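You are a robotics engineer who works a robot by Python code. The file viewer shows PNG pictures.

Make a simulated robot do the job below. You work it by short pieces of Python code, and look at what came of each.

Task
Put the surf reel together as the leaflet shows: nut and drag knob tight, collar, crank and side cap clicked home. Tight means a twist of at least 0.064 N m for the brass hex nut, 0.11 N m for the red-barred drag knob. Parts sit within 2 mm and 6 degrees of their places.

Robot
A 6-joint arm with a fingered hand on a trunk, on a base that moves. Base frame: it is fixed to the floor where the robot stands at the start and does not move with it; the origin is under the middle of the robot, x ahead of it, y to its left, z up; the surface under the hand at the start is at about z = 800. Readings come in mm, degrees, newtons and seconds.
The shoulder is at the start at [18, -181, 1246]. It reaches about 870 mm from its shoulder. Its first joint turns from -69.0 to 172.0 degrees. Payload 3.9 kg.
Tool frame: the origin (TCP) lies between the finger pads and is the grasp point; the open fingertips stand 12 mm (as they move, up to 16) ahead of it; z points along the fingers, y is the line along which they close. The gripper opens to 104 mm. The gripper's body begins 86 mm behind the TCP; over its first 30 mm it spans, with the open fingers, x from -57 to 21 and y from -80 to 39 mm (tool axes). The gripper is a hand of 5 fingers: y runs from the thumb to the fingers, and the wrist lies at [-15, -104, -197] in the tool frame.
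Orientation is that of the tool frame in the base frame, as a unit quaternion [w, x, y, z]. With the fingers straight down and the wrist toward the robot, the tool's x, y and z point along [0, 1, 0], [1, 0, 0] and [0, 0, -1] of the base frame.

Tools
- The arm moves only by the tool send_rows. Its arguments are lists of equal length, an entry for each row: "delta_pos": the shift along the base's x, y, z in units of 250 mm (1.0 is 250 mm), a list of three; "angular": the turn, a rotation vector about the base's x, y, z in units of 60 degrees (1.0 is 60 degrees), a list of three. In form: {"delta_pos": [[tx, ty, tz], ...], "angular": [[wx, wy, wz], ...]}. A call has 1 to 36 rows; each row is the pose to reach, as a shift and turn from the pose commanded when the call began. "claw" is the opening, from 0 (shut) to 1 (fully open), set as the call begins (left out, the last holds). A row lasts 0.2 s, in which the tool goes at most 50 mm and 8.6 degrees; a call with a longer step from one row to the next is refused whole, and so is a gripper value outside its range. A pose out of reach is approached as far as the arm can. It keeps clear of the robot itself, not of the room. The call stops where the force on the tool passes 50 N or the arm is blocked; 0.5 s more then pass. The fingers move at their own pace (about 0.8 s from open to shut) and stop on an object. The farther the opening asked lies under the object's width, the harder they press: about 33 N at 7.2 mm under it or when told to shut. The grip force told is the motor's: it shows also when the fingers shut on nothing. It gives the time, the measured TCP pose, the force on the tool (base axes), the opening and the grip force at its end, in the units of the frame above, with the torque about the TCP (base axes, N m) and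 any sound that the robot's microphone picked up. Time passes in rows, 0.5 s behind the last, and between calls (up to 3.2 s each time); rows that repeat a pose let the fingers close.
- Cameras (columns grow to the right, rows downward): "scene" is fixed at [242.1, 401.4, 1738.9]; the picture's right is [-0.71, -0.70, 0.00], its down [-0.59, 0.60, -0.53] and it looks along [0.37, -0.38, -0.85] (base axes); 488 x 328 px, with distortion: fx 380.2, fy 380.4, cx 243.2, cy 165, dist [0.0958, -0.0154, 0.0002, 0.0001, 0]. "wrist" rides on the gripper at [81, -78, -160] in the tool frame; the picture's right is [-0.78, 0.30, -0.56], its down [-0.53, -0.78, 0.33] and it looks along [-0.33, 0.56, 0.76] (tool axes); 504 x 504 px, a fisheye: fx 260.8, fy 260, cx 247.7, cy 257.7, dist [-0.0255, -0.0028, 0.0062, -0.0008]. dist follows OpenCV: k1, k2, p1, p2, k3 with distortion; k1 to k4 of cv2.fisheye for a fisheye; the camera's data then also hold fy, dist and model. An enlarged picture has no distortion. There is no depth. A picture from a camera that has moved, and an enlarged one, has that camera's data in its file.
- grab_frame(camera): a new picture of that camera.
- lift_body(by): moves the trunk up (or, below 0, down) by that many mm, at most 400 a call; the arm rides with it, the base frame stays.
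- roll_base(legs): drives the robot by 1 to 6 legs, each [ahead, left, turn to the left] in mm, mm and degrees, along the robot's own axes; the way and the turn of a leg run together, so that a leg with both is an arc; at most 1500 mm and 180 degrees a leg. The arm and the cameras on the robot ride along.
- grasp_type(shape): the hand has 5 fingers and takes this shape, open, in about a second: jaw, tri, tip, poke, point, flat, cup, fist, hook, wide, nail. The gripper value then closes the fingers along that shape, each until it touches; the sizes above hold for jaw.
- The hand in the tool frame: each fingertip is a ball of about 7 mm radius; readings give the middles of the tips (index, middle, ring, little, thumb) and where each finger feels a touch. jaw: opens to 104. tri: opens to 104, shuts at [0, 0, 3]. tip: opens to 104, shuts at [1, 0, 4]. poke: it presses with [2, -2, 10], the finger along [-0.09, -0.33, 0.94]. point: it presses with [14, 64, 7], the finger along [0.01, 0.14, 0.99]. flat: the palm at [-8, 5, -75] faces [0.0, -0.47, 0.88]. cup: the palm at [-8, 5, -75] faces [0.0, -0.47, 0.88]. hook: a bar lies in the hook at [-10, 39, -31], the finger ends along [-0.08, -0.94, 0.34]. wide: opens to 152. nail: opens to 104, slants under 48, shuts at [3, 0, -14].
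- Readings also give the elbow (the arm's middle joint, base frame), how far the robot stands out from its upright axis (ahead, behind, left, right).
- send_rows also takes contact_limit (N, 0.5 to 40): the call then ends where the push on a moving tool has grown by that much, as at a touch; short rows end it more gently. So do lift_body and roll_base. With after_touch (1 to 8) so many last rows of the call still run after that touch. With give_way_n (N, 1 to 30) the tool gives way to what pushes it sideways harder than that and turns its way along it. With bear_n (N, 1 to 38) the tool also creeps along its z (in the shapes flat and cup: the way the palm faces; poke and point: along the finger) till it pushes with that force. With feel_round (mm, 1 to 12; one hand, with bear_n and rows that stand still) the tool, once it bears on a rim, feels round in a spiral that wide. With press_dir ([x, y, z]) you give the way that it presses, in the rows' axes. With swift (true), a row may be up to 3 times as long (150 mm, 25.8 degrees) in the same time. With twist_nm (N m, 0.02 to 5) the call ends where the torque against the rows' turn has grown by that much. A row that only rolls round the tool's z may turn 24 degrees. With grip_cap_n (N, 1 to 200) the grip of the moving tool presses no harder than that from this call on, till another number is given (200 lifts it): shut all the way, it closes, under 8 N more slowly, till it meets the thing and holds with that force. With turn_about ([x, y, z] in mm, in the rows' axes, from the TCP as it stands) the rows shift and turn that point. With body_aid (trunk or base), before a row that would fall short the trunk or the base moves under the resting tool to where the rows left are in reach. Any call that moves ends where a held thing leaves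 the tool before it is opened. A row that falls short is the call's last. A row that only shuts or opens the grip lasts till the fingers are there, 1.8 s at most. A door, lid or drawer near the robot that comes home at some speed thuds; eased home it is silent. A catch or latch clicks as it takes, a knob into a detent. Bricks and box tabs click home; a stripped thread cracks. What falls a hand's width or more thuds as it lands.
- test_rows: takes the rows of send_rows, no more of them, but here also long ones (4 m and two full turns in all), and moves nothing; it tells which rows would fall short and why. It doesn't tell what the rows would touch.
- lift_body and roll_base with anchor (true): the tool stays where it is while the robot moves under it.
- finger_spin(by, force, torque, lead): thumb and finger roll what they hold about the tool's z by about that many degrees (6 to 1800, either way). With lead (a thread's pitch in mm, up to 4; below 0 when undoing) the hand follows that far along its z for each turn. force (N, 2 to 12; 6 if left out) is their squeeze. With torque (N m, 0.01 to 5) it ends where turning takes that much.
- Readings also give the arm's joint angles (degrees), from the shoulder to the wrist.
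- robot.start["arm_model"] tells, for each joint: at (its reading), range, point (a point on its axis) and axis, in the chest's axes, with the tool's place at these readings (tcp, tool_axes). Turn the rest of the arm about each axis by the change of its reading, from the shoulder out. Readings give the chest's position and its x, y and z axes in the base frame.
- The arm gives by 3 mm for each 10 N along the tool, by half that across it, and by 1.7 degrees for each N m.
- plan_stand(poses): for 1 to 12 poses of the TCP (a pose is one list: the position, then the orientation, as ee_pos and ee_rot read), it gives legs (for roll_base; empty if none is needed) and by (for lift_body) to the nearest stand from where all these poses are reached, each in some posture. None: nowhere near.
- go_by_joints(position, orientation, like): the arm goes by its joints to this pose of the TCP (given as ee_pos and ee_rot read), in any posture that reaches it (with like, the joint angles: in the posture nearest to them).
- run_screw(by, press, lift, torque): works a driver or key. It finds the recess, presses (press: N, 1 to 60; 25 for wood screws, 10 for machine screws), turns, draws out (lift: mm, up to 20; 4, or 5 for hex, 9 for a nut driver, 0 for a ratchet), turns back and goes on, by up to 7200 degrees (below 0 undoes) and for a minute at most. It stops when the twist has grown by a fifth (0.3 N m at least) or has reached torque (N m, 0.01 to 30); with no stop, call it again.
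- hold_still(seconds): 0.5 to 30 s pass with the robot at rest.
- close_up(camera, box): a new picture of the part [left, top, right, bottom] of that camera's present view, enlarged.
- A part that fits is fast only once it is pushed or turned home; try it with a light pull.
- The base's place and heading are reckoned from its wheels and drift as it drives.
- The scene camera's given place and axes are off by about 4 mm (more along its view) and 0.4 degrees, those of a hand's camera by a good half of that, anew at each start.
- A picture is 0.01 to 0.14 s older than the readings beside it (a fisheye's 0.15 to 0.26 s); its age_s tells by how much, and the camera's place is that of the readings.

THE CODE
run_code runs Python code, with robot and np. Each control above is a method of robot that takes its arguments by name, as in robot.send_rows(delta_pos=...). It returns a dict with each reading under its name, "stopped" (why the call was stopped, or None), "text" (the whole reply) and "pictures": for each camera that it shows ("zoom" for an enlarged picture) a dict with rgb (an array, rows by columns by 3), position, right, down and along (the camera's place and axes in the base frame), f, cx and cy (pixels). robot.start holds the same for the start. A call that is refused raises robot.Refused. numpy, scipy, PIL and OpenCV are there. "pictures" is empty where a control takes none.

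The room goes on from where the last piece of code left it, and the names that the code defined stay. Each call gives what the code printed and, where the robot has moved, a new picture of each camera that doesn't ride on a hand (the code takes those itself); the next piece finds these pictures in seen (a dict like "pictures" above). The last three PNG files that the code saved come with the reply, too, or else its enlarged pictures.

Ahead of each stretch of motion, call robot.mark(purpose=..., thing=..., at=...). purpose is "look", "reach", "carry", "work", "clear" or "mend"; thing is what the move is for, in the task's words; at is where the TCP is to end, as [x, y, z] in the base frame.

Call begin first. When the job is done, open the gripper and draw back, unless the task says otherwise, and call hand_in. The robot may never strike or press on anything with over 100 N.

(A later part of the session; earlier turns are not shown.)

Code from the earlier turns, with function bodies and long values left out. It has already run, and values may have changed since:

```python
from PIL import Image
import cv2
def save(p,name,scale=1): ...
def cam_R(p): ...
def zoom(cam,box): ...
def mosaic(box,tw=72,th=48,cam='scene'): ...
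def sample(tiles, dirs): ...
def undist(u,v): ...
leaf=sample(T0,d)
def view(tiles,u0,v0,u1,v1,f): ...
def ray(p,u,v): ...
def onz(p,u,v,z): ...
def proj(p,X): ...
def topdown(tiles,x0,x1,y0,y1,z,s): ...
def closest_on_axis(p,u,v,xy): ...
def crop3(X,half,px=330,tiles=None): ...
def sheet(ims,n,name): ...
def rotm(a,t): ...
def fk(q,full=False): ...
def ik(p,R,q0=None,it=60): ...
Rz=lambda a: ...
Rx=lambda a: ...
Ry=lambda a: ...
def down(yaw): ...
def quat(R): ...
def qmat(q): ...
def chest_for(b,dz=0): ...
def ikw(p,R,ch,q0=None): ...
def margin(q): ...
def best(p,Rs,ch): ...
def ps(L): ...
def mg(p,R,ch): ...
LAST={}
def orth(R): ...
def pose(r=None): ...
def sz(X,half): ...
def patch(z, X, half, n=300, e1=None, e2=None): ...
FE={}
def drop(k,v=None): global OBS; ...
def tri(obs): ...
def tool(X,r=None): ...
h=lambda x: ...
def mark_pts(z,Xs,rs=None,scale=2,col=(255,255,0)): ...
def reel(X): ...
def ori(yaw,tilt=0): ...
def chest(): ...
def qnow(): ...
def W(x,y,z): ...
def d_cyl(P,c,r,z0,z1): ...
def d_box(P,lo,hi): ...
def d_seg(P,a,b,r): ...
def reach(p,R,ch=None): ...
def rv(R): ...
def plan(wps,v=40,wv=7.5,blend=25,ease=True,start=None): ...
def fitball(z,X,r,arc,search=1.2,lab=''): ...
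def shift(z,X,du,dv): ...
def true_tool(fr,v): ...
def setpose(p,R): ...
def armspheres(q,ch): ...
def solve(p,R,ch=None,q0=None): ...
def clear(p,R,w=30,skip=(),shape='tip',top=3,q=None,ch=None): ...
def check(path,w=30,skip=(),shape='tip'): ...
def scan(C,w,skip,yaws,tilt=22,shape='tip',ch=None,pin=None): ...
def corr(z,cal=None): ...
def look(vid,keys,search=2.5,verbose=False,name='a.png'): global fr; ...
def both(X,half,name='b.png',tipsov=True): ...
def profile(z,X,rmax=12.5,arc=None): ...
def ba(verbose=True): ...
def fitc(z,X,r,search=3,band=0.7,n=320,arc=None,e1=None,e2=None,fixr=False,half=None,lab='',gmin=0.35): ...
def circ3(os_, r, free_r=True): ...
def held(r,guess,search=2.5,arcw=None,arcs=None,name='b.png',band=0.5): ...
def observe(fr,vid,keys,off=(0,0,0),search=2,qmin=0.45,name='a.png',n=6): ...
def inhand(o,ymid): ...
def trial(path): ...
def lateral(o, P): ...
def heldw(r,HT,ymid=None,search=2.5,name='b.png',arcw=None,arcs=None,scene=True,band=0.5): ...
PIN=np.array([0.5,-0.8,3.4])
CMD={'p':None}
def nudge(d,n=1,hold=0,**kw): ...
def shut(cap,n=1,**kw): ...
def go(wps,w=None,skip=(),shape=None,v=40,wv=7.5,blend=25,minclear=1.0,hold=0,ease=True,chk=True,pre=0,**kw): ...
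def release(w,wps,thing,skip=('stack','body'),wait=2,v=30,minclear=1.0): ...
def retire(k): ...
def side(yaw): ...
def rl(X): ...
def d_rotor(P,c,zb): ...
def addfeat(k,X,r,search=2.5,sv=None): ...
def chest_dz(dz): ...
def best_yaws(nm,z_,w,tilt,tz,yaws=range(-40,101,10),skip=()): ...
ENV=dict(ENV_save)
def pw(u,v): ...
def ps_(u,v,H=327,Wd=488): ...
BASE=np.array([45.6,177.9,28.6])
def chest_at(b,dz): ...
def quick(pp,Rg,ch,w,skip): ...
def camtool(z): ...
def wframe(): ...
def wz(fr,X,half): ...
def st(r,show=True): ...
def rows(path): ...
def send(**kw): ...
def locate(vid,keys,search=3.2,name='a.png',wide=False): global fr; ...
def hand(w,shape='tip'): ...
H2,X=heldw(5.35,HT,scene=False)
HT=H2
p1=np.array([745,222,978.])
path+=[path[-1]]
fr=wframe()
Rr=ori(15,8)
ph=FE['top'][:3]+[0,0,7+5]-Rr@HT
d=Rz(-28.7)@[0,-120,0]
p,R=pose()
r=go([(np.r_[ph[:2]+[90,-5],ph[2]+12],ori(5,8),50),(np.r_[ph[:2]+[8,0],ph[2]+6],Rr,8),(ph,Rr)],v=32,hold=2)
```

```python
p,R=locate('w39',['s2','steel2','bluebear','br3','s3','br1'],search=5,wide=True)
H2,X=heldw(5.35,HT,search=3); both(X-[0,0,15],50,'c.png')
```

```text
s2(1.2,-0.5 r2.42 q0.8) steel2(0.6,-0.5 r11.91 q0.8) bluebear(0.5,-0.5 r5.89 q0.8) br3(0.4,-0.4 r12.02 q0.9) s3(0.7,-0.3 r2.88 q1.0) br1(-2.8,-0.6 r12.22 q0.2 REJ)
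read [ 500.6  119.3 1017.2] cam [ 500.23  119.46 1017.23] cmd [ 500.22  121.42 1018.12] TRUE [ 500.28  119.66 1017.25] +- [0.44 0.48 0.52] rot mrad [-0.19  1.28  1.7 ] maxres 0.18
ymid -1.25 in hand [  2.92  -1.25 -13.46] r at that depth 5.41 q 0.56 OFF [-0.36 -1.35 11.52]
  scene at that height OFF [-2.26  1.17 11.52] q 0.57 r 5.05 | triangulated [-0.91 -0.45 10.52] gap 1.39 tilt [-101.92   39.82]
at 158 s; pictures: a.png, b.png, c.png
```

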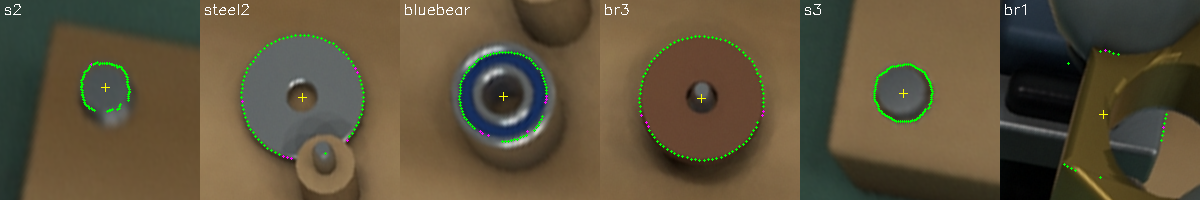

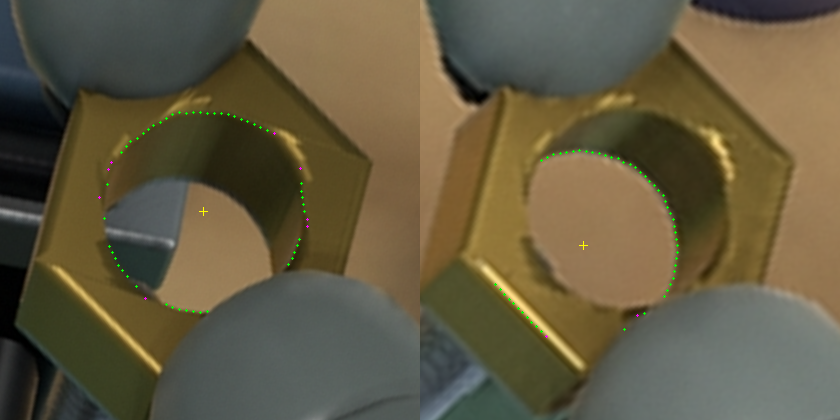

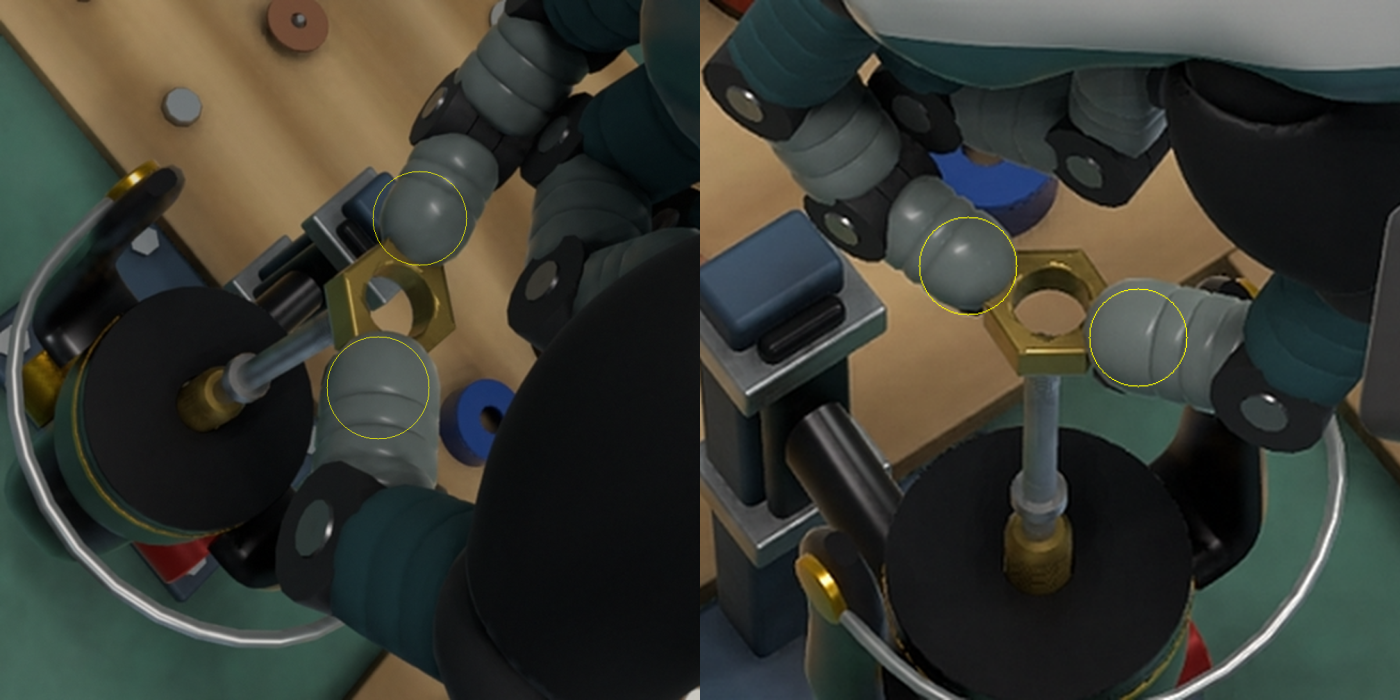

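```python
import inspect
import time
for k,v in ENV.items():
    try: print(k, type(v), np.shape(v), np.min(v,0), np.max(v,0))
    except Exception as e: print(k, v)
for k,v in FE.items(): print(k,v)
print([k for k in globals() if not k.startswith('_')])
```

```text
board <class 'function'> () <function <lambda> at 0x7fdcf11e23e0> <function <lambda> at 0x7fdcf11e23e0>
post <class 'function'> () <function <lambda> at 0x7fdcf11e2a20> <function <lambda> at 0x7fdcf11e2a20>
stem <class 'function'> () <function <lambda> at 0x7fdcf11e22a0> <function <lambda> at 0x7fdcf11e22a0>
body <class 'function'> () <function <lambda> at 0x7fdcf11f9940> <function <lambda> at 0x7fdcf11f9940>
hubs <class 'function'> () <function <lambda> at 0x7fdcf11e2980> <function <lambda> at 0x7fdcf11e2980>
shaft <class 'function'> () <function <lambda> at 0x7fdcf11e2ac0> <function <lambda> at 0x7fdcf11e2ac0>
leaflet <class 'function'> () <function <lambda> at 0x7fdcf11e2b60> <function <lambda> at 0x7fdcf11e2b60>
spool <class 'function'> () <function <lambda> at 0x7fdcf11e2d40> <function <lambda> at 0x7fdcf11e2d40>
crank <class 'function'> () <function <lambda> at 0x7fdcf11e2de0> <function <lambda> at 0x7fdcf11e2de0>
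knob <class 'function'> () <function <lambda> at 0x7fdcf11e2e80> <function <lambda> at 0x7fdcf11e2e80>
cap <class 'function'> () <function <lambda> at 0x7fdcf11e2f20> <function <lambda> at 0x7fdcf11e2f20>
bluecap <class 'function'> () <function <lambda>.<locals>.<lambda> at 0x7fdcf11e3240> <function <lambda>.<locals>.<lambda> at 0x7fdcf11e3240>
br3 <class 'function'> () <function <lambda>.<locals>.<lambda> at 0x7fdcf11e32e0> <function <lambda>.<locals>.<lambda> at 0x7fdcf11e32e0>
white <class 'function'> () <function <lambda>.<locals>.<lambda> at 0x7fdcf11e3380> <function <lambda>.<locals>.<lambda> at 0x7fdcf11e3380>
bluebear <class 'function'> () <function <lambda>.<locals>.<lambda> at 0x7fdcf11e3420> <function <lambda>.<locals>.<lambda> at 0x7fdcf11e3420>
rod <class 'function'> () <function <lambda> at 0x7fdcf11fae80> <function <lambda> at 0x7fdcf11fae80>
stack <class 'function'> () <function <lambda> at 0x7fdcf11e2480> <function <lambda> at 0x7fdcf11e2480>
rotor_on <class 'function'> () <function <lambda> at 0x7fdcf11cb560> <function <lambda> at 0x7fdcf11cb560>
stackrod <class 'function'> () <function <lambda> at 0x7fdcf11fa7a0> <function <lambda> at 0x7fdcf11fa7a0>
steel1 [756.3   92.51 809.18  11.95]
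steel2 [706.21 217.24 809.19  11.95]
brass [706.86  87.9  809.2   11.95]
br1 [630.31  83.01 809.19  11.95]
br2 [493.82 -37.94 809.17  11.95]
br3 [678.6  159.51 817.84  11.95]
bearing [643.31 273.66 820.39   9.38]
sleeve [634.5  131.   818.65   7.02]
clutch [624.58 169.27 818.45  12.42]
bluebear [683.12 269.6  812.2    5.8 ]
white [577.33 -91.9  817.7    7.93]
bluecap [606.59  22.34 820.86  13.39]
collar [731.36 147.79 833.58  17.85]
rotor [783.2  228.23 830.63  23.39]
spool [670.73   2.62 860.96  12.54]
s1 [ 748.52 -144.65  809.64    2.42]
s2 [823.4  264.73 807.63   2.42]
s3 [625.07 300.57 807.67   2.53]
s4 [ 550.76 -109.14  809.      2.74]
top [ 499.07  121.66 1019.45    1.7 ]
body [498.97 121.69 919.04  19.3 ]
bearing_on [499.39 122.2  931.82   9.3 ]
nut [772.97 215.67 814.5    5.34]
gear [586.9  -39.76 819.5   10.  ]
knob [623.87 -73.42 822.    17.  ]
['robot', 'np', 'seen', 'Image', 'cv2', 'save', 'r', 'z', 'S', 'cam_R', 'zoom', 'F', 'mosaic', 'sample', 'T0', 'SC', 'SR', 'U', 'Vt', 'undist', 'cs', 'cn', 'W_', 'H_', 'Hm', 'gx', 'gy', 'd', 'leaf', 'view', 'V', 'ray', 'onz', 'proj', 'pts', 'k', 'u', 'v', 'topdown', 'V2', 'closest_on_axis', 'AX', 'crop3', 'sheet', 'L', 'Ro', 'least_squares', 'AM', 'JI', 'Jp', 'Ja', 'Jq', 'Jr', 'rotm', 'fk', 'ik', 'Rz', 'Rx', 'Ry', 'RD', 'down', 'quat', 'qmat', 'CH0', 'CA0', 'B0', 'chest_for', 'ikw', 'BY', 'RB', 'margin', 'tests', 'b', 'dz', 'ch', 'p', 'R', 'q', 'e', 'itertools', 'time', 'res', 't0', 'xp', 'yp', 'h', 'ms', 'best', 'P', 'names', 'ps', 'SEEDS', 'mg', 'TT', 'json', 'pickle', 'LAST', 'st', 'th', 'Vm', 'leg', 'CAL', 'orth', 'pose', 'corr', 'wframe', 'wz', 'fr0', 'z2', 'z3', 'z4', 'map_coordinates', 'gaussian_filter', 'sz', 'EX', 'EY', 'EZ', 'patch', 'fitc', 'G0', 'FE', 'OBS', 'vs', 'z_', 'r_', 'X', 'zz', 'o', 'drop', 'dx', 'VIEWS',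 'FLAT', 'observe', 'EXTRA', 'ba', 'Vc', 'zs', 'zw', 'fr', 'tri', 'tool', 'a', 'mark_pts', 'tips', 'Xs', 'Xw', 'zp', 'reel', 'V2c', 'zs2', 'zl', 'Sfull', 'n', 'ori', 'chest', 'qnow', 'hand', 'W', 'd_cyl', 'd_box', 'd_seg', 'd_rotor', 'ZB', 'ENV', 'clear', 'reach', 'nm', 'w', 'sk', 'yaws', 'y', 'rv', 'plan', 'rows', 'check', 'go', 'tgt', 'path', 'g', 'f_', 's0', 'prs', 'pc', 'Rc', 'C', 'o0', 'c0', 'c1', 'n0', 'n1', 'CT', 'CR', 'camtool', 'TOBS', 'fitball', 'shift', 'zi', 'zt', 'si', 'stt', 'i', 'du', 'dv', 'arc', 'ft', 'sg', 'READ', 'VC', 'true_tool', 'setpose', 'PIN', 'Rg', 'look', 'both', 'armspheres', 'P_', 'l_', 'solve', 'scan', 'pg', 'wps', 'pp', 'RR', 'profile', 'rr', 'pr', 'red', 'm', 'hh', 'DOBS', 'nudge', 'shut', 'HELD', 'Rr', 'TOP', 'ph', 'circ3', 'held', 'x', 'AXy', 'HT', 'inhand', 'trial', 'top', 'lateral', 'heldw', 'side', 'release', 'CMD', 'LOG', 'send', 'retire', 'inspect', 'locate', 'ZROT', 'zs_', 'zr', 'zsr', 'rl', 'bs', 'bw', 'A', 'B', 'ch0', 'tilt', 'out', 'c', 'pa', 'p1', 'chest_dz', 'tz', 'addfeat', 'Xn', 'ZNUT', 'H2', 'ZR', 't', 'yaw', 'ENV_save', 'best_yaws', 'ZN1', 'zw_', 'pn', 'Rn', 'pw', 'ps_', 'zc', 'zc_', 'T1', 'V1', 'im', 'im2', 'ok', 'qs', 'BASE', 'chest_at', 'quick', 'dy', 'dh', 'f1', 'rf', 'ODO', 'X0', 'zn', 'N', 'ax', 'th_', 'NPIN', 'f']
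at 158 s; pictures: none, as the robot has not moved
```

```python
print(type(leaf), np.shape(leaf))
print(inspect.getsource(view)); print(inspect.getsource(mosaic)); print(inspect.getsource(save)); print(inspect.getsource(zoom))
g=robot.grab_frame(camera='wrist'); save(g['pictures']['wrist'],'w.png',2)
g=robot.grab_frame(camera='scene'); save(g['pictures']['scene'],'s.png',2)
import os; print([f for f in os.listdir('.') if f.endswith('.png')])
```

```text
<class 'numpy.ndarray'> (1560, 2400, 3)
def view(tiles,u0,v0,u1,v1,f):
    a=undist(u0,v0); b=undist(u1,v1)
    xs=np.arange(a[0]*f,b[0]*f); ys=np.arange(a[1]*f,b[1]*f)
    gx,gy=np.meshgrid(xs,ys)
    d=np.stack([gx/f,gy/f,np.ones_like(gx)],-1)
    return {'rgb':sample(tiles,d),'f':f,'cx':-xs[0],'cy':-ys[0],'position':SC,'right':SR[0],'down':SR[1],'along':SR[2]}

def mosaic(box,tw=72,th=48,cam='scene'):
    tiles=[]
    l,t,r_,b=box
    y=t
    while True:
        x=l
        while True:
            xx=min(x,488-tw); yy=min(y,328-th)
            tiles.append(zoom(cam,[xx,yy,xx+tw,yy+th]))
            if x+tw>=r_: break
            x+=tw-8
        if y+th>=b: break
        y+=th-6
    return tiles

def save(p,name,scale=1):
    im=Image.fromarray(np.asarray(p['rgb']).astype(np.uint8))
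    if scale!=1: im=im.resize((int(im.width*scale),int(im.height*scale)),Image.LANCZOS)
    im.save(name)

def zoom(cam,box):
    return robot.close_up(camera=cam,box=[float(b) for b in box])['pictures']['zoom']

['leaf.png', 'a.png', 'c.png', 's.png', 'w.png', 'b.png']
at 158 s; pictures: w.png, s.png
```

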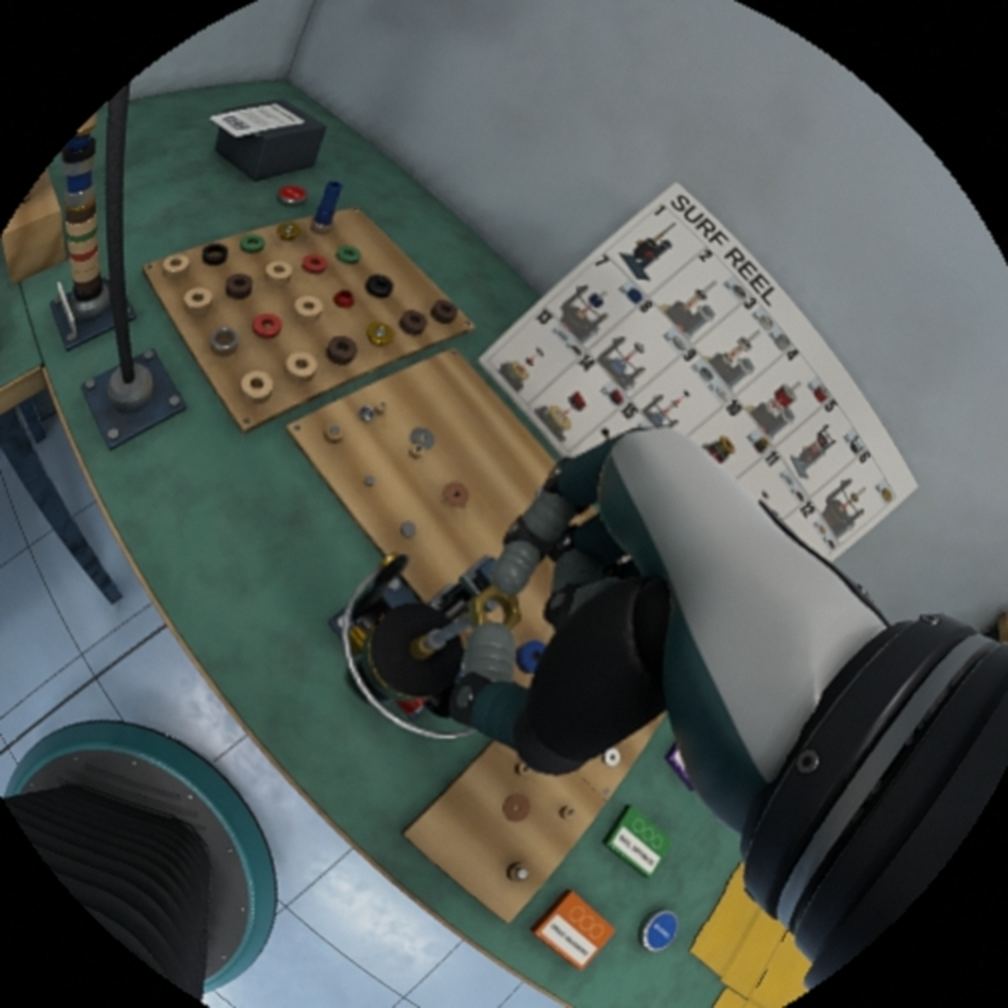

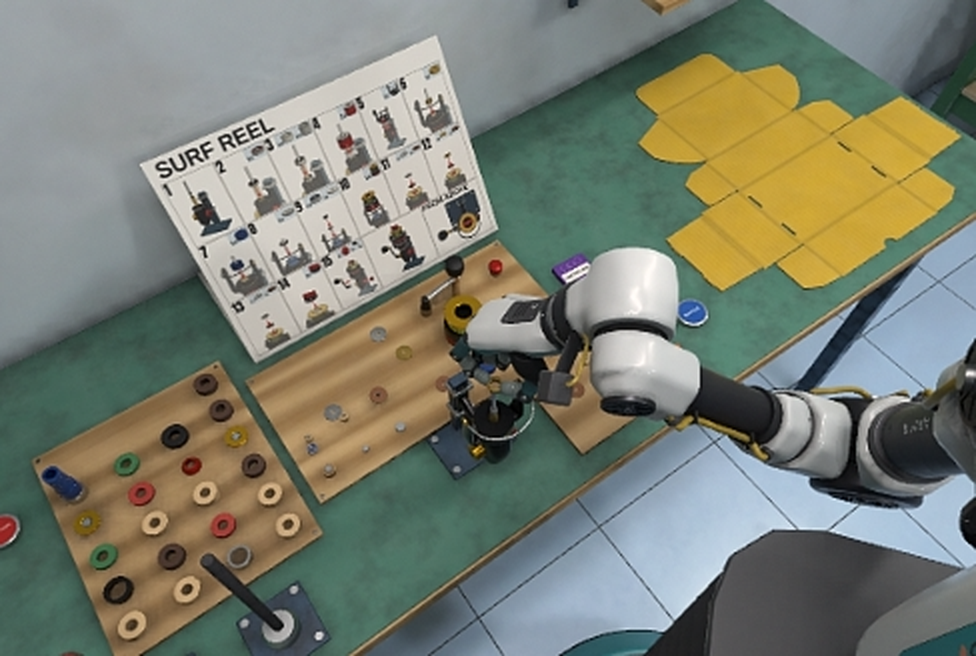

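View /workspace/leaf.png

```text
The path /workspace/leaf.png does not exist. Please provide a valid path.
```

```python
Image.fromarray(leaf.astype(np.uint8)).resize((1800,1170),Image.LANCZOS).save('c.png')
p,R=pose(); print(p, LAST['gripper_width'], LAST['fingertips'])
for dz in (0,-10,-20,-25,-30,-35,-40,-45):
    print(dz, round(X[2]+dz-7,1), clear(p+[0.4,1.2,dz],R,LAST['gripper_width'],(),'nail',4), clear(p+[0.4,1.2,dz],R,24,(),'nail',3))
```

```text
[ 500.28  119.66 1017.25] 11.7 [[4.6, 11.4, -14.4], [-8.1, -2.6, -57.4], [-24.8, -5.5, -64.1], [-36.2, -5.9, -69.4], [2.8, -14.9, -15.0]]
0 1024.0 [(7.7, 'shaft', 'thumb'), (37.1, 'rotor_on', 'thumb'), (78.2, 'stack', 'thumb'), (103.6, 'post', 'fing0')] [(11.8, 'shaft', 'thumb'), (37.1, 'rotor_on', 'thumb'), (78.2, 'stack', 'thumb')]
-10 1014.0 [(1.3, 'shaft', 'thumb'), (29.4, 'rotor_on', 'thumb'), (68.2, 'stack', 'thumb'), (94.6, 'post', 'fing0')] [(7.2, 'shaft', 'thumb'), (28.3, 'rotor_on', 'thumb'), (68.2, 'stack', 'thumb')]
-20 1004.0 [(0.8, 'shaft', 'thumb'), (19.6, 'rotor_on', 'thumb'), (58.2, 'stack', 'thumb'), (85.5, 'post', 'fing0')] [(6.9, 'shaft', 'thumb'), (18.6, 'rotor_on', 'thumb'), (58.2, 'stack', 'thumb')]
-25 999.0 [(0.8, 'shaft', 'thumb'), (14.7, 'rotor_on', 'thumb'), (53.2, 'stack', 'thumb'), (80.7, 'body', 'thumb')] [(6.9, 'shaft', 'thumb'), (13.8, 'rotor_on', 'thumb'), (53.2, 'stack', 'thumb')]
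-30 994.0 [(0.8, 'shaft', 'thumb'), (9.9, 'rotor_on', 'thumb'), (48.2, 'stack', 'thumb'), (75.7, 'body', 'thumb')] [(5.1, 'shaft', 'curl1'), (9.0, 'rotor_on', 'thumb'), (48.2, 'stack', 'thumb')]
-35 989.0 [(0.8, 'shaft', 'thumb'), (5.2, 'rotor_on', 'thumb'), (43.2, 'stack', 'thumb'), (70.7, 'body', 'thumb')] [(4.0, 'rotor_on', 'thumb'), (4.8, 'shaft', 'curl1'), (43.2, 'stack', 'thumb')]
-40 984.0 [(0.7, 'rotor_on', 'thumb'), (0.8, 'shaft', 'thumb'), (38.2, 'stack', 'thumb'), (65.7, 'body', 'thumb')] [(-1.0, 'rotor_on', 'thumb'), (4.8, 'shaft', 'curl1'), (38.2, 'stack', 'thumb')]
-45 979.0 [(-3.2, 'rotor_on', 'thumb'), (0.8, 'shaft', 'thumb'), (33.2, 'stack', 'thumb'), (60.7, 'body', 'thumb')] [(-6.0, 'rotor_on', 'thumb'), (4.8, 'shaft', 'curl1'), (33.2, 'stack', 'thumb')]
at 158 s; pictures: c.png
```

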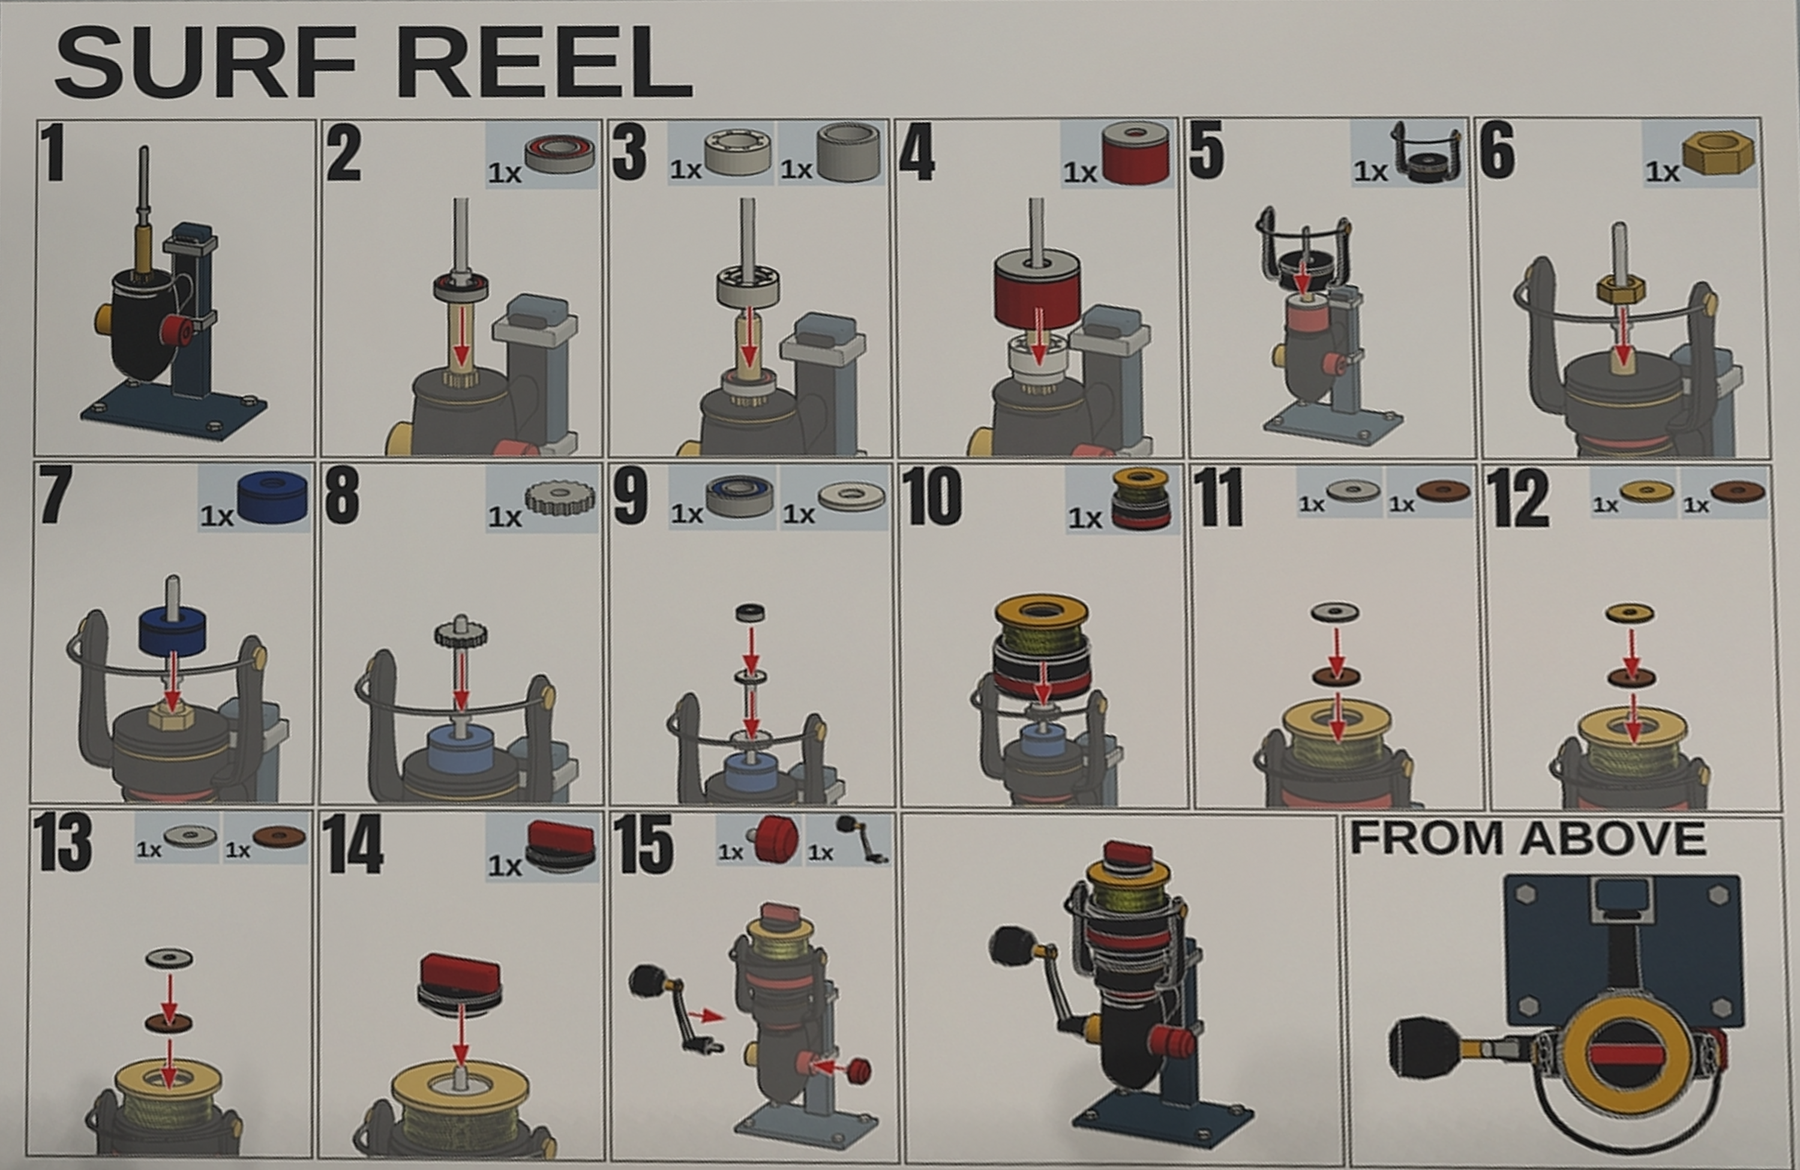

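```python
p,R=pose(); HT=H2.copy()
tgt=p+np.array([0.3,0.8,-34])
robot.mark(purpose='carry',thing='brass hex nut',at=tgt.round().tolist())
r=go([(p+[0.3,0.8,-3],None,1),(tgt,None)],skip=('shaft',),v=6,ease=False,hold=2,contact_limit=3)
p,R=locate('w40',['s3','steel2','br3','br2','white','s4'])
H,X=heldw(5.34,HT,ymid=HT[1])
```

```text
rows 8 clear [(6.0, 'rotor_on', 'thumb', 5), (44.2, 'stack', 'thumb', 5), (71.7, 'body', 'thumb', 5), (72.9, 'post', 'fing0', 5)] jmargin 6.7 ikerr 0.1 dq 2
t 160.0 p [500.5 121.7 981.8] z [-0.031, 0.137, -0.99] yaw 14.9 F [0.0, -0.4, 0.1] T [0.0, 0.02, -0.03] w 11.7 gf 4.5  
   > mean force: [-0.3, -0.13, -0.12]
   > touch: [[-0.2, 7.1, -11.0], -, -, -, [1.8, -8.9, -12.6]]
   > joints allow a turn about the tool's z of: [20.0, -120.0]
   > stops so far: 1
   err [-0.08  1.24 -1.45] [0.06 0.14 0.05]
s3(0.9,-1.6 r2.91 q1.0) steel2(1.1,-1.8 r12.00 q0.7) br3(0.8,-1.9 r12.04 q1.0) br2(0.1,-1.7 r12.36 q0.9) white(0.0,-1.9 r8.00 q1.0) s4(-0.1,-1.9 r2.44 q0.9)
read [500.5 121.7 981.8] cam [500.24 120.84 982.9 ] cmd [500.52 122.22 984.12] TRUE [500.04 122.34 982.55] +- [0.28 0.34 0.22] rot mrad [-0.07  0.66  2.06] maxres 0.07
ymid -1.25 in hand [  2.9   -1.25 -13.44] r at that depth 5.4 q 0.48 OFF [ -0.6    1.31 -23.2 ]
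  scene at that height OFF [ -0.83   1.3  -23.2 ] q 0.68 r 5.38 | triangulated [ -1.03   1.51 -22.51] gap 0.05 tilt [ 0.65 -0.38]
at 160 s; pictures: scene, a.png, b.png
```

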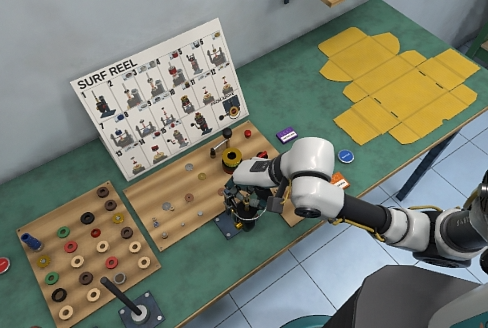

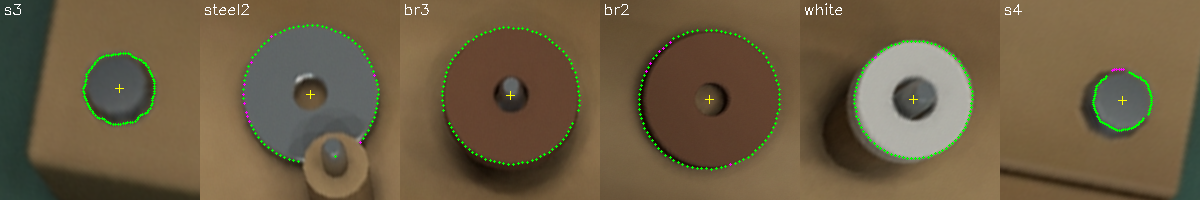

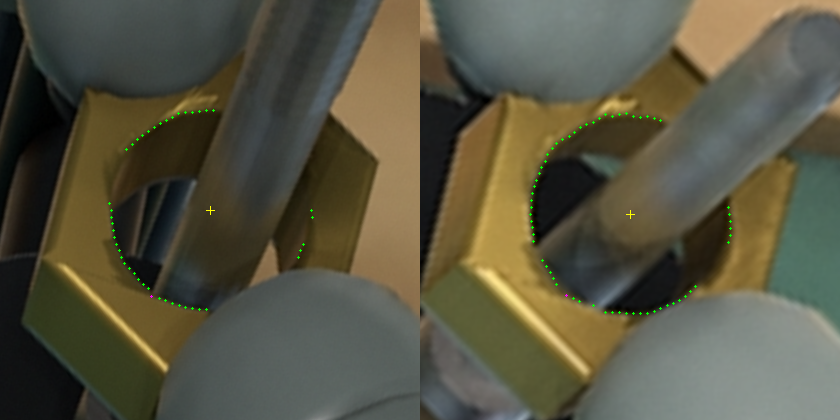

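```python
r=nudge([0.7,-1.4,-3],n=1,hold=2,contact_limit=3)
p,R=locate('w41',['s3','steel2','br3','br2','white','s4'])
H,X=heldw(5.34,HT,ymid=HT[1])
print(clear(p,R,11.7,(),'nail',4),clear(p,R,20,(),'nail',4))
```

```text
t 160.8 p [501.2 120.2 981.5] z [-0.028, 0.137, -0.99] yaw 14.9 F [0.5, -0.2, 0.2] T [0.04, -0.01, -0.01] w 11.7 gf 4.9  
   > mean force: [-0.05, 0.28, -0.29]
   > touch: [[0.8, 7.3, -11.1], -, -, -, [2.2, -8.8, -13.8]]
   > joints allow a turn about the tool's z of: [20.0, -120.0]
   > stops so far: 1
s3(0.2,0.9 r2.91 q1.0) steel2(0.4,0.6 r12.02 q0.7) br3(0.1,0.4 r12.03 q1.0) br2(-0.7,0.2 r12.33 q0.9) white(-0.6,0.1 r8.02 q1.0) s4(-0.7,0.0 r2.45 q0.9)
read [501.2 120.2 981.5] cam [499.8  121.25 981.05] cmd [501.22 120.82 981.12] TRUE [500.59 120.76 980.3 ] +- [0.27 0.33 0.22] rot mrad [-0.74  0.73  1.22] maxres 0.1
ymid -1.25 in hand [  2.9   -1.25 -13.44] r at that depth 5.42 q 0.49 OFF [ -0.05  -0.27 -25.44]
  scene at that height OFF [ -0.29  -0.23 -25.44] q 0.62 r 5.41 | triangulated [ -0.46  -0.06 -24.82] gap 0.07 tilt [0.88 1.69]
[(0.9, 'shaft', 'thumb'), (3.3, 'rotor_on', 'thumb'), (41.3, 'stack', 'thumb'), (68.8, 'body', 'thumb')] [(2.2, 'rotor_on', 'thumb'), (4.9, 'shaft', 'curl1'), (41.2, 'stack', 'thumb'), (68.7, 'body', 'thumb')]
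at 161 s; pictures: scene, a.png, b.png
```

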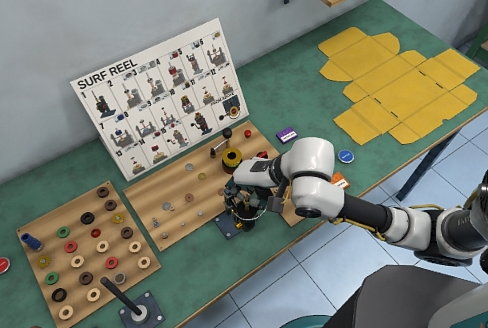

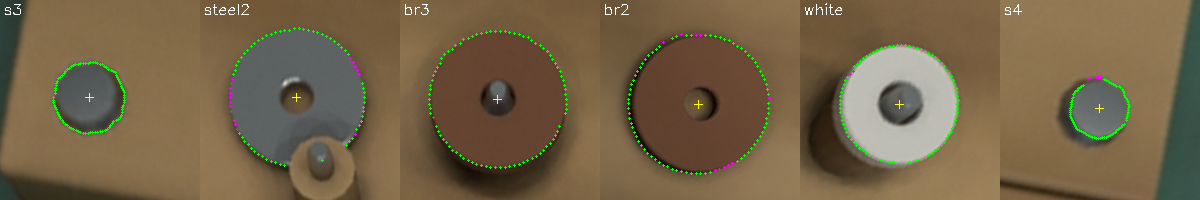

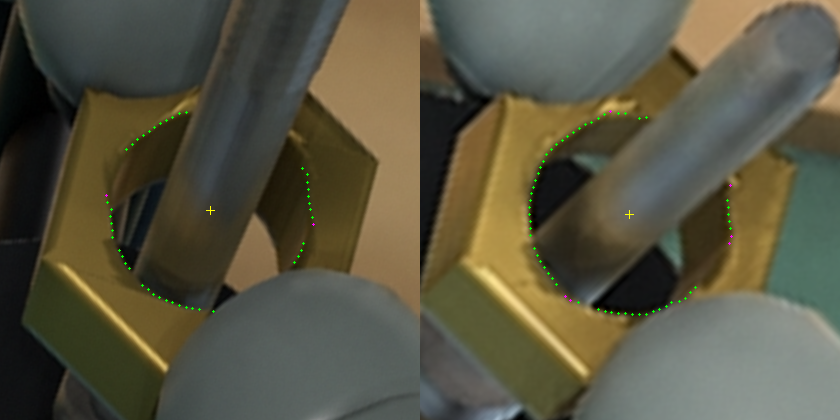

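```python
p,R=pose()
AXIS=FE['top'][:3].copy()
for yaw in (15,25,35,40,45):
  for tilt in (4,7,10):
    Rg=ori(yaw,tilt); pg=np.r_[AXIS[:2],957.5]-Rg@PIN
    q,e=solve(pg,Rg); print(yaw,tilt,round(margin(q).min()),clear(pg,Rg,22,(),'tip',3),clear(pg,Rg,14,(),'tip',2))
Rg=ori(30,7); up=np.r_[AXIS[:2],1020]-Rg@PIN
check(plan([(p+[0,0,20],None),(up,Rg)]),21,('shaft',),'nail'); print(clear(up,Rg,98,(),'tip'))
```

```text
15 4 14 [(-0.7, 'rotor_on', 'curl2'), (2.0, 'shaft', 'curl1'), (3.4, 'stack', 'thumb')] [(-0.7, 'rotor_on', 'curl2'), (2.0, 'shaft', 'curl1')]
15 7 14 [(-1.9, 'rotor_on', 'curl2'), (3.3, 'stack', 'thumb'), (4.0, 'shaft', 'curl1')] [(-1.9, 'rotor_on', 'curl2'), (2.1, 'shaft', 'thumb')]
15 10 13 [(-2.7, 'rotor_on', 'curl2'), (3.3, 'stack', 'thumb'), (5.9, 'shaft', 'curl1')] [(-2.7, 'rotor_on', 'curl2'), (2.1, 'shaft', 'thumb')]
25 4 14 [(0.6, 'rotor_on', 'thumb'), (2.0, 'shaft', 'curl1'), (3.4, 'stack', 'thumb')] [(0.6, 'rotor_on', 'thumb'), (2.0, 'shaft', 'curl1')]
25 7 13 [(0.5, 'rotor_on', 'thumb'), (3.3, 'stack', 'thumb'), (4.0, 'shaft', 'curl1')] [(0.5, 'rotor_on', 'thumb'), (2.1, 'shaft', 'thumb')]
25 10 14 [(0.5, 'rotor_on', 'thumb'), (3.3, 'stack', 'thumb'), (6.0, 'shaft', 'curl1')] [(0.5, 'rotor_on', 'thumb'), (2.1, 'shaft', 'thumb')]
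35 4 14 [(0.6, 'rotor_on', 'thumb'), (2.1, 'shaft', 'curl1'), (3.4, 'stack', 'thumb')] [(0.6, 'rotor_on', 'thumb'), (2.1, 'shaft', 'curl1')]
35 7 14 [(0.5, 'rotor_on', 'thumb'), (3.3, 'stack', 'thumb'), (4.0, 'shaft', 'curl1')] [(0.5, 'rotor_on', 'thumb'), (2.2, 'shaft', 'thumb')]
35 10 15 [(0.5, 'rotor_on', 'thumb'), (3.3, 'stack', 'thumb'), (6.0, 'shaft', 'curl1')] [(0.5, 'rotor_on', 'thumb'), (2.2, 'shaft', 'thumb')]
40 4 14 [(0.6, 'rotor_on', 'thumb'), (2.1, 'shaft', 'curl1'), (3.4, 'stack', 'thumb')] [(0.6, 'rotor_on', 'thumb'), (2.1, 'shaft', 'curl1')]
40 7 15 [(0.5, 'rotor_on', 'thumb'), (3.3, 'stack', 'thumb'), (4.0, 'shaft', 'curl1')] [(0.5, 'rotor_on', 'thumb'), (2.2, 'shaft', 'thumb')]
40 10 15 [(0.5, 'rotor_on', 'thumb'), (3.3, 'stack', 'thumb'), (6.0, 'shaft', 'curl1')] [(0.5, 'rotor_on', 'thumb'), (2.2, 'shaft', 'thumb')]
45 4 15 [(0.6, 'rotor_on', 'thumb'), (2.1, 'shaft', 'curl1'), (3.4, 'stack', 'thumb')] [(0.6, 'rotor_on', 'thumb'), (2.1, 'shaft', 'curl1')]
45 7 15 [(0.5, 'rotor_on', 'thumb'), (3.3, 'stack', 'thumb'), (4.0, 'shaft', 'curl1')] [(0.5, 'rotor_on', 'thumb'), (2.2, 'shaft', 'thumb')]
45 10 16 [(-1.1, 'rotor_on', 'thumb'), (3.3, 'stack', 'thumb'), (6.0, 'shaft', 'curl1')] [(-1.0, 'rotor_on', 'thumb'), (2.2, 'shaft', 'thumb')]
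rows 4 clear [(11.5, 'rotor_on', 'thumb', 0), (50.6, 'stack', 'thumb', 0), (77.0, 'post', 'fing0', 0), (78.1, 'body', 'thumb', 0)] jmargin 6.1 ikerr 0.1 dq 9
[(25.5, 'rotor_on', 'thumb'), (32.0, 'shaft', 'curl1'), (74.8, 'stack', 'thumb')]
at 161 s; pictures: none, as the robot has not moved
```

```python
p,R=pose()
Rg=ori(35,7); up=np.r_[AXIS[:2],1011]-Rg@PIN
print(clear(up,Rg,98,(),'tip'))
r=release(21,[(p+[0,0,20],None),(up,Rg)],'brass hex nut',skip=('shaft',),wait=2,v=20)
r=robot.hold_still(seconds=0.5) if False else None
p,R=locate('w42',['s3','steel2','br3','br2','white','s4','top'])
both(np.r_[AXIS[:2],960],28,tipsov=False)
```

```text
[(17.6, 'rotor_on', 'thumb'), (23.6, 'shaft', 'curl1'), (66.9, 'stack', 'thumb')]
rows 7 clear [(2.1, 'rotor_on', 'thumb', 0), (41.2, 'stack', 'thumb', 0), (68.6, 'post', 'fing0', 0), (68.7, 'body', 'thumb', 0)] jmargin 7.5 ikerr 0.1 dq 9
t 163.3 p [ 499.1  121.3 1013.4] z [-0.072, 0.099, -0.992] yaw 35.0 F [0.1, -0.2, 0.4] T [0.01, 0.03, -0.01] w 20.5 gf 0.1  
   > joints allow a turn about the tool's z of: [40.0, -100.0]
   > stops so far: 1
   err [-1.15 -0.07 -0.91] [-0.08  0.15 -0.02]
s3(-0.7,1.5 r2.89 q1.0) steel2(-0.7,1.6 r11.90 q0.8) br3(-0.6,1.5 r12.00 q0.4 REJ) br2(-0.2,1.5 r12.27 q1.0) white(-0.3,1.9 r7.98 q1.0) s4(-0.3,1.7 r2.43 q0.9) top(-2.5,-2.7 r1.27 q0.4 REJ)
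read [ 499.67  121.33 1013.86] cam [ 500.28  122.83 1013.01] cmd [ 500.87  121.43 1015.13] TRUE [ 500.51  121.52 1013.26] +- [0.31 0.38 0.24] rot mrad [-0.53 -0.59 -1.07] maxres 0.1
at 163 s; pictures: scene, a.png, b.png
```

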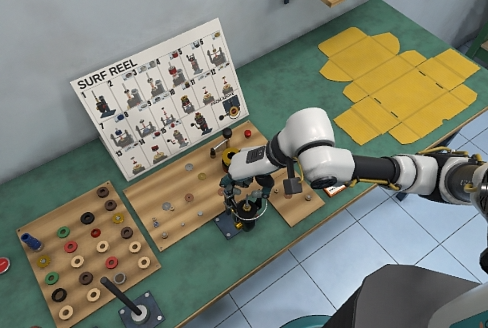

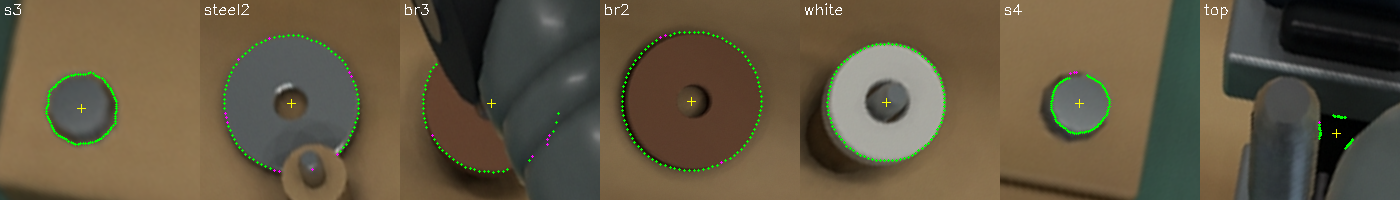

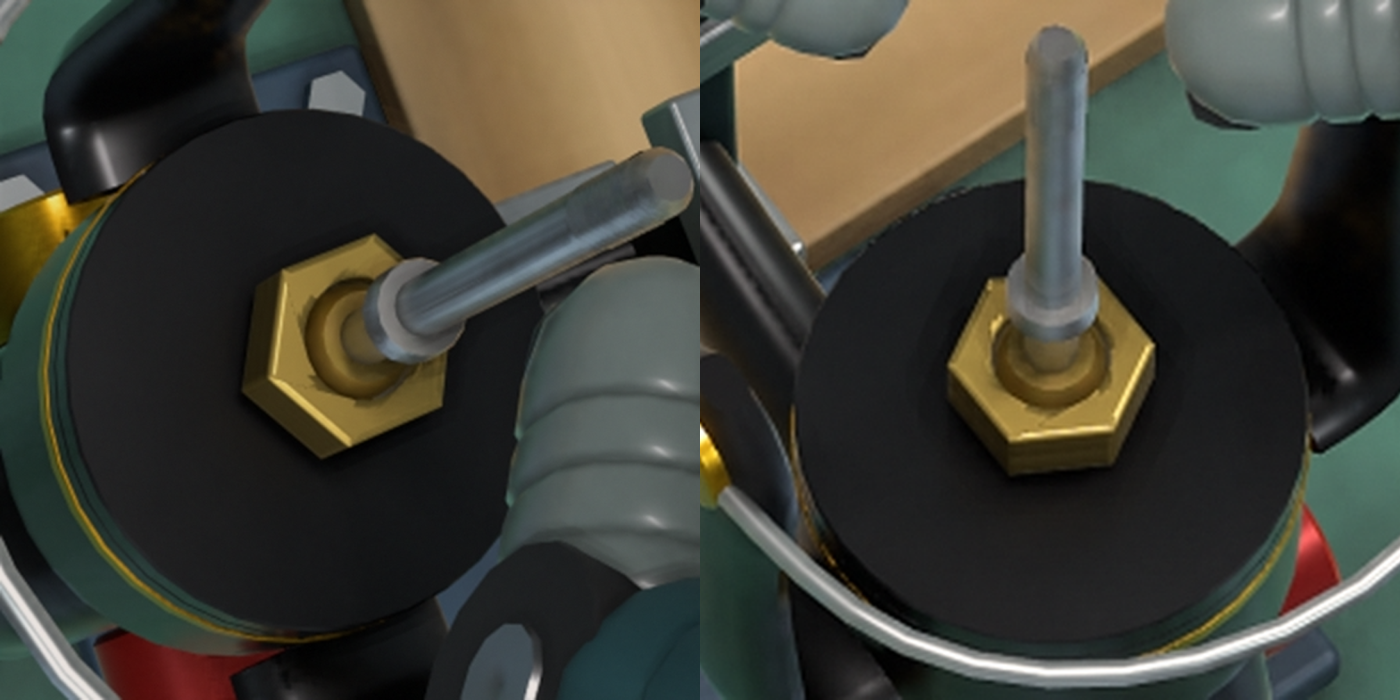

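```python
def nutview(zs=(956,958,960),name='c.png',ang=None):
    ims=[]
    for z_ in zs:
        Xc=np.r_[AXIS[:2],z_]
        for src in (wz(fr,Xc,20),sz(Xc,20)):
            im=patch(src,Xc,14,420).copy(); s=420/28
            cv2.circle(im,(210,210),int(round(8*s)),(0,255,0),1); cv2.circle(im,(210,210),int(round(9.24*s)),(0,255,255),1); cv2.putText(im,str(z_),(4,16),0,0.6,(255,255,255),1)
            ims.append(im)
    sheet(ims[0::2]+ims[1::2],len(zs),name)
nutview((956,957.5,959))
```

```text
at 163 s; pictures: c.png
```

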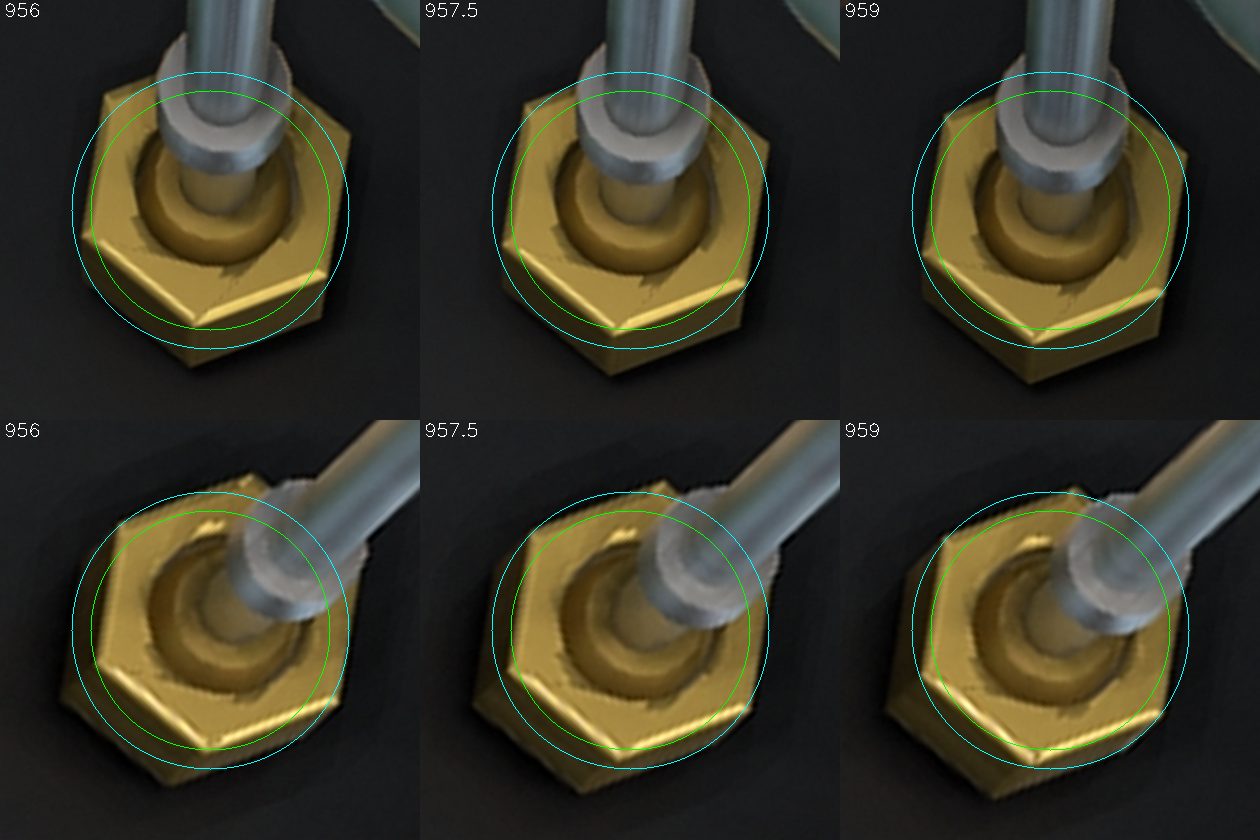

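```python
def clr_detail(pg,Rg,w,key='rotor_on',shape='tip',zmin=965):
    C,rr,lab=hand(w,shape); P=C@Rg.T+pg; d=ENV[key](P)-rr; out={}
    for i in range(len(d)):
        if P[i,2]>zmin and (lab[i] not in out or d[i]<out[lab[i]]): out[lab[i]]=round(float(d[i]),1)
    return sorted([(v,k) for k,v in out.items()])[:4]
for tilt in (3,6):
  for yaw in (0,10,20,30,40,45,50,60):
    Rg=ori(yaw,tilt); pg=np.r_[AXIS[:2],957.5]-Rg@PIN
    print(tilt,yaw,clr_detail(pg,Rg,22))
```

```text
3 0 [(-2.4, 'curl2'), (3.2, 'thumb'), (7.2, 'curl3'), (9.3, 'fing0')]
3 10 [(-1.5, 'curl2'), (2.8, 'thumb'), (8.4, 'curl3'), (9.3, 'fing0')]
3 20 [(1.6, 'curl2'), (2.2, 'thumb'), (9.3, 'fing0'), (10.3, 'curl1')]
3 30 [(1.8, 'thumb'), (5.7, 'curl2'), (9.3, 'fing0'), (11.1, 'curl1')]
3 40 [(1.0, 'thumb'), (6.1, 'fing0'), (6.6, 'prox0'), (10.3, 'curl2')]
3 45 [(0.9, 'thumb'), (3.3, 'fing0'), (3.6, 'prox0'), (12.7, 'curl2')]
3 50 [(0.4, 'thumb'), (0.5, 'fing0'), (0.6, 'prox0'), (14.0, 'curl1')]
3 60 [(-5.4, 'fing0'), (-5.4, 'prox0'), (-3.9, 'thumb'), (10.8, 'curl1')]
6 0 [(-4.8, 'curl2'), (3.1, 'thumb'), (6.8, 'curl3'), (8.0, 'curl1')]
6 10 [(-3.3, 'curl2'), (2.7, 'thumb'), (7.9, 'curl1'), (8.2, 'curl3')]
6 20 [(0.6, 'curl2'), (2.0, 'thumb'), (8.5, 'curl1'), (9.3, 'fing0')]
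6 30 [(1.4, 'thumb'), (5.4, 'curl2'), (9.3, 'fing0'), (9.7, 'curl1')]
6 40 [(0.9, 'thumb'), (7.3, 'fing0'), (8.1, 'prox0'), (10.5, 'curl2')]
6 45 [(0.6, 'thumb'), (4.5, 'fing0'), (5.1, 'prox0'), (12.5, 'curl1')]
6 50 [(-1.1, 'thumb'), (1.7, 'fing0'), (2.1, 'prox0'), (13.5, 'curl1')]
6 60 [(-5.3, 'thumb'), (-3.9, 'fing0'), (-3.9, 'prox0'), (12.3, 'curl1')]
at 163 s; pictures: none, as the robot has not moved
```

```python
Rg=ori(30,6.5); pg=np.r_[AXIS[:2],957.9]-Rg@PIN
robot.mark(purpose='reach',thing='brass hex nut',at=pg.round().tolist())
p,R=pose()
r=st(robot.grasp_type(shape='tip')); setpose(p,R)
r=go([(pg+[0,0,48],Rg)],w=23,skip=('shaft',),hold=2,v=4,wv=2,ease=False)
p,R=locate('w43',['s3','steel2','br3','br2','white','s4'])
print('pinch off',p+R@PIN-AXIS, LAST['fingertips'])
```

```text
t 164.2 p [ 499.4  120.9 1013.3] z [-0.072, 0.1, -0.992] yaw 35.0 F [0.1, 0.2, -0.6] T [0.01, 0.03, 0.0] w 91.6 gf 0.0  
   > stops so far: 1
rows 5 clear [(16.4, 'rotor_on', 'thumb', 2), (51.7, 'stack', 'thumb', 2), (79.2, 'body', 'thumb', 2), (80.5, 'post', 'fing0', 2)] jmargin 7.6 ikerr 0.1 dq 2
t 165.9 p [ 498.5  119.8 1009.9] z [-0.056, 0.099, -0.994] yaw 30.3 F [-0.5, 0.4, 1.2] T [-0.03, -0.01, -0.04] w 27.8 gf 5.0  
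   > mean force: [-0.08, -0.08, -0.33]
   > joints allow a turn about the tool's z of: [30.0, -100.0]
   > stops so far: 1
   err [-1.7  -1.49  0.68] [ 0.07 -0.06  0.29]
s3(-0.4,-1.0 r2.90 q1.0) steel2(-0.5,-1.2 r11.97 q0.7) br3(-0.8,-1.1 r12.02 q0.7) br2(-1.2,-0.7 r12.30 q0.9) white(-1.3,-0.9 r8.01 q1.0) s4(-1.4,-1.0 r2.44 q0.9)
read [ 498.5  119.8 1009.9] cam [ 498.98  121.12 1009.7 ] cmd [ 500.57  121.2  1011.09] TRUE [ 499.75  121.64 1009.56] +- [0.31 0.38 0.23] rot mrad [ 0.66 -0.46  2.6 ] maxres 0.14
pinch off [ -0.45   0.34 -13.22] [[1.8, 13.8, 3.5], [-7.6, -4.2, -49.1], [-24.3, -6.9, -56.5], [-37.0, -7.5, -62.5], [0.7, -22.8, 1.8]]
at 166 s; pictures: scene, a.png
```

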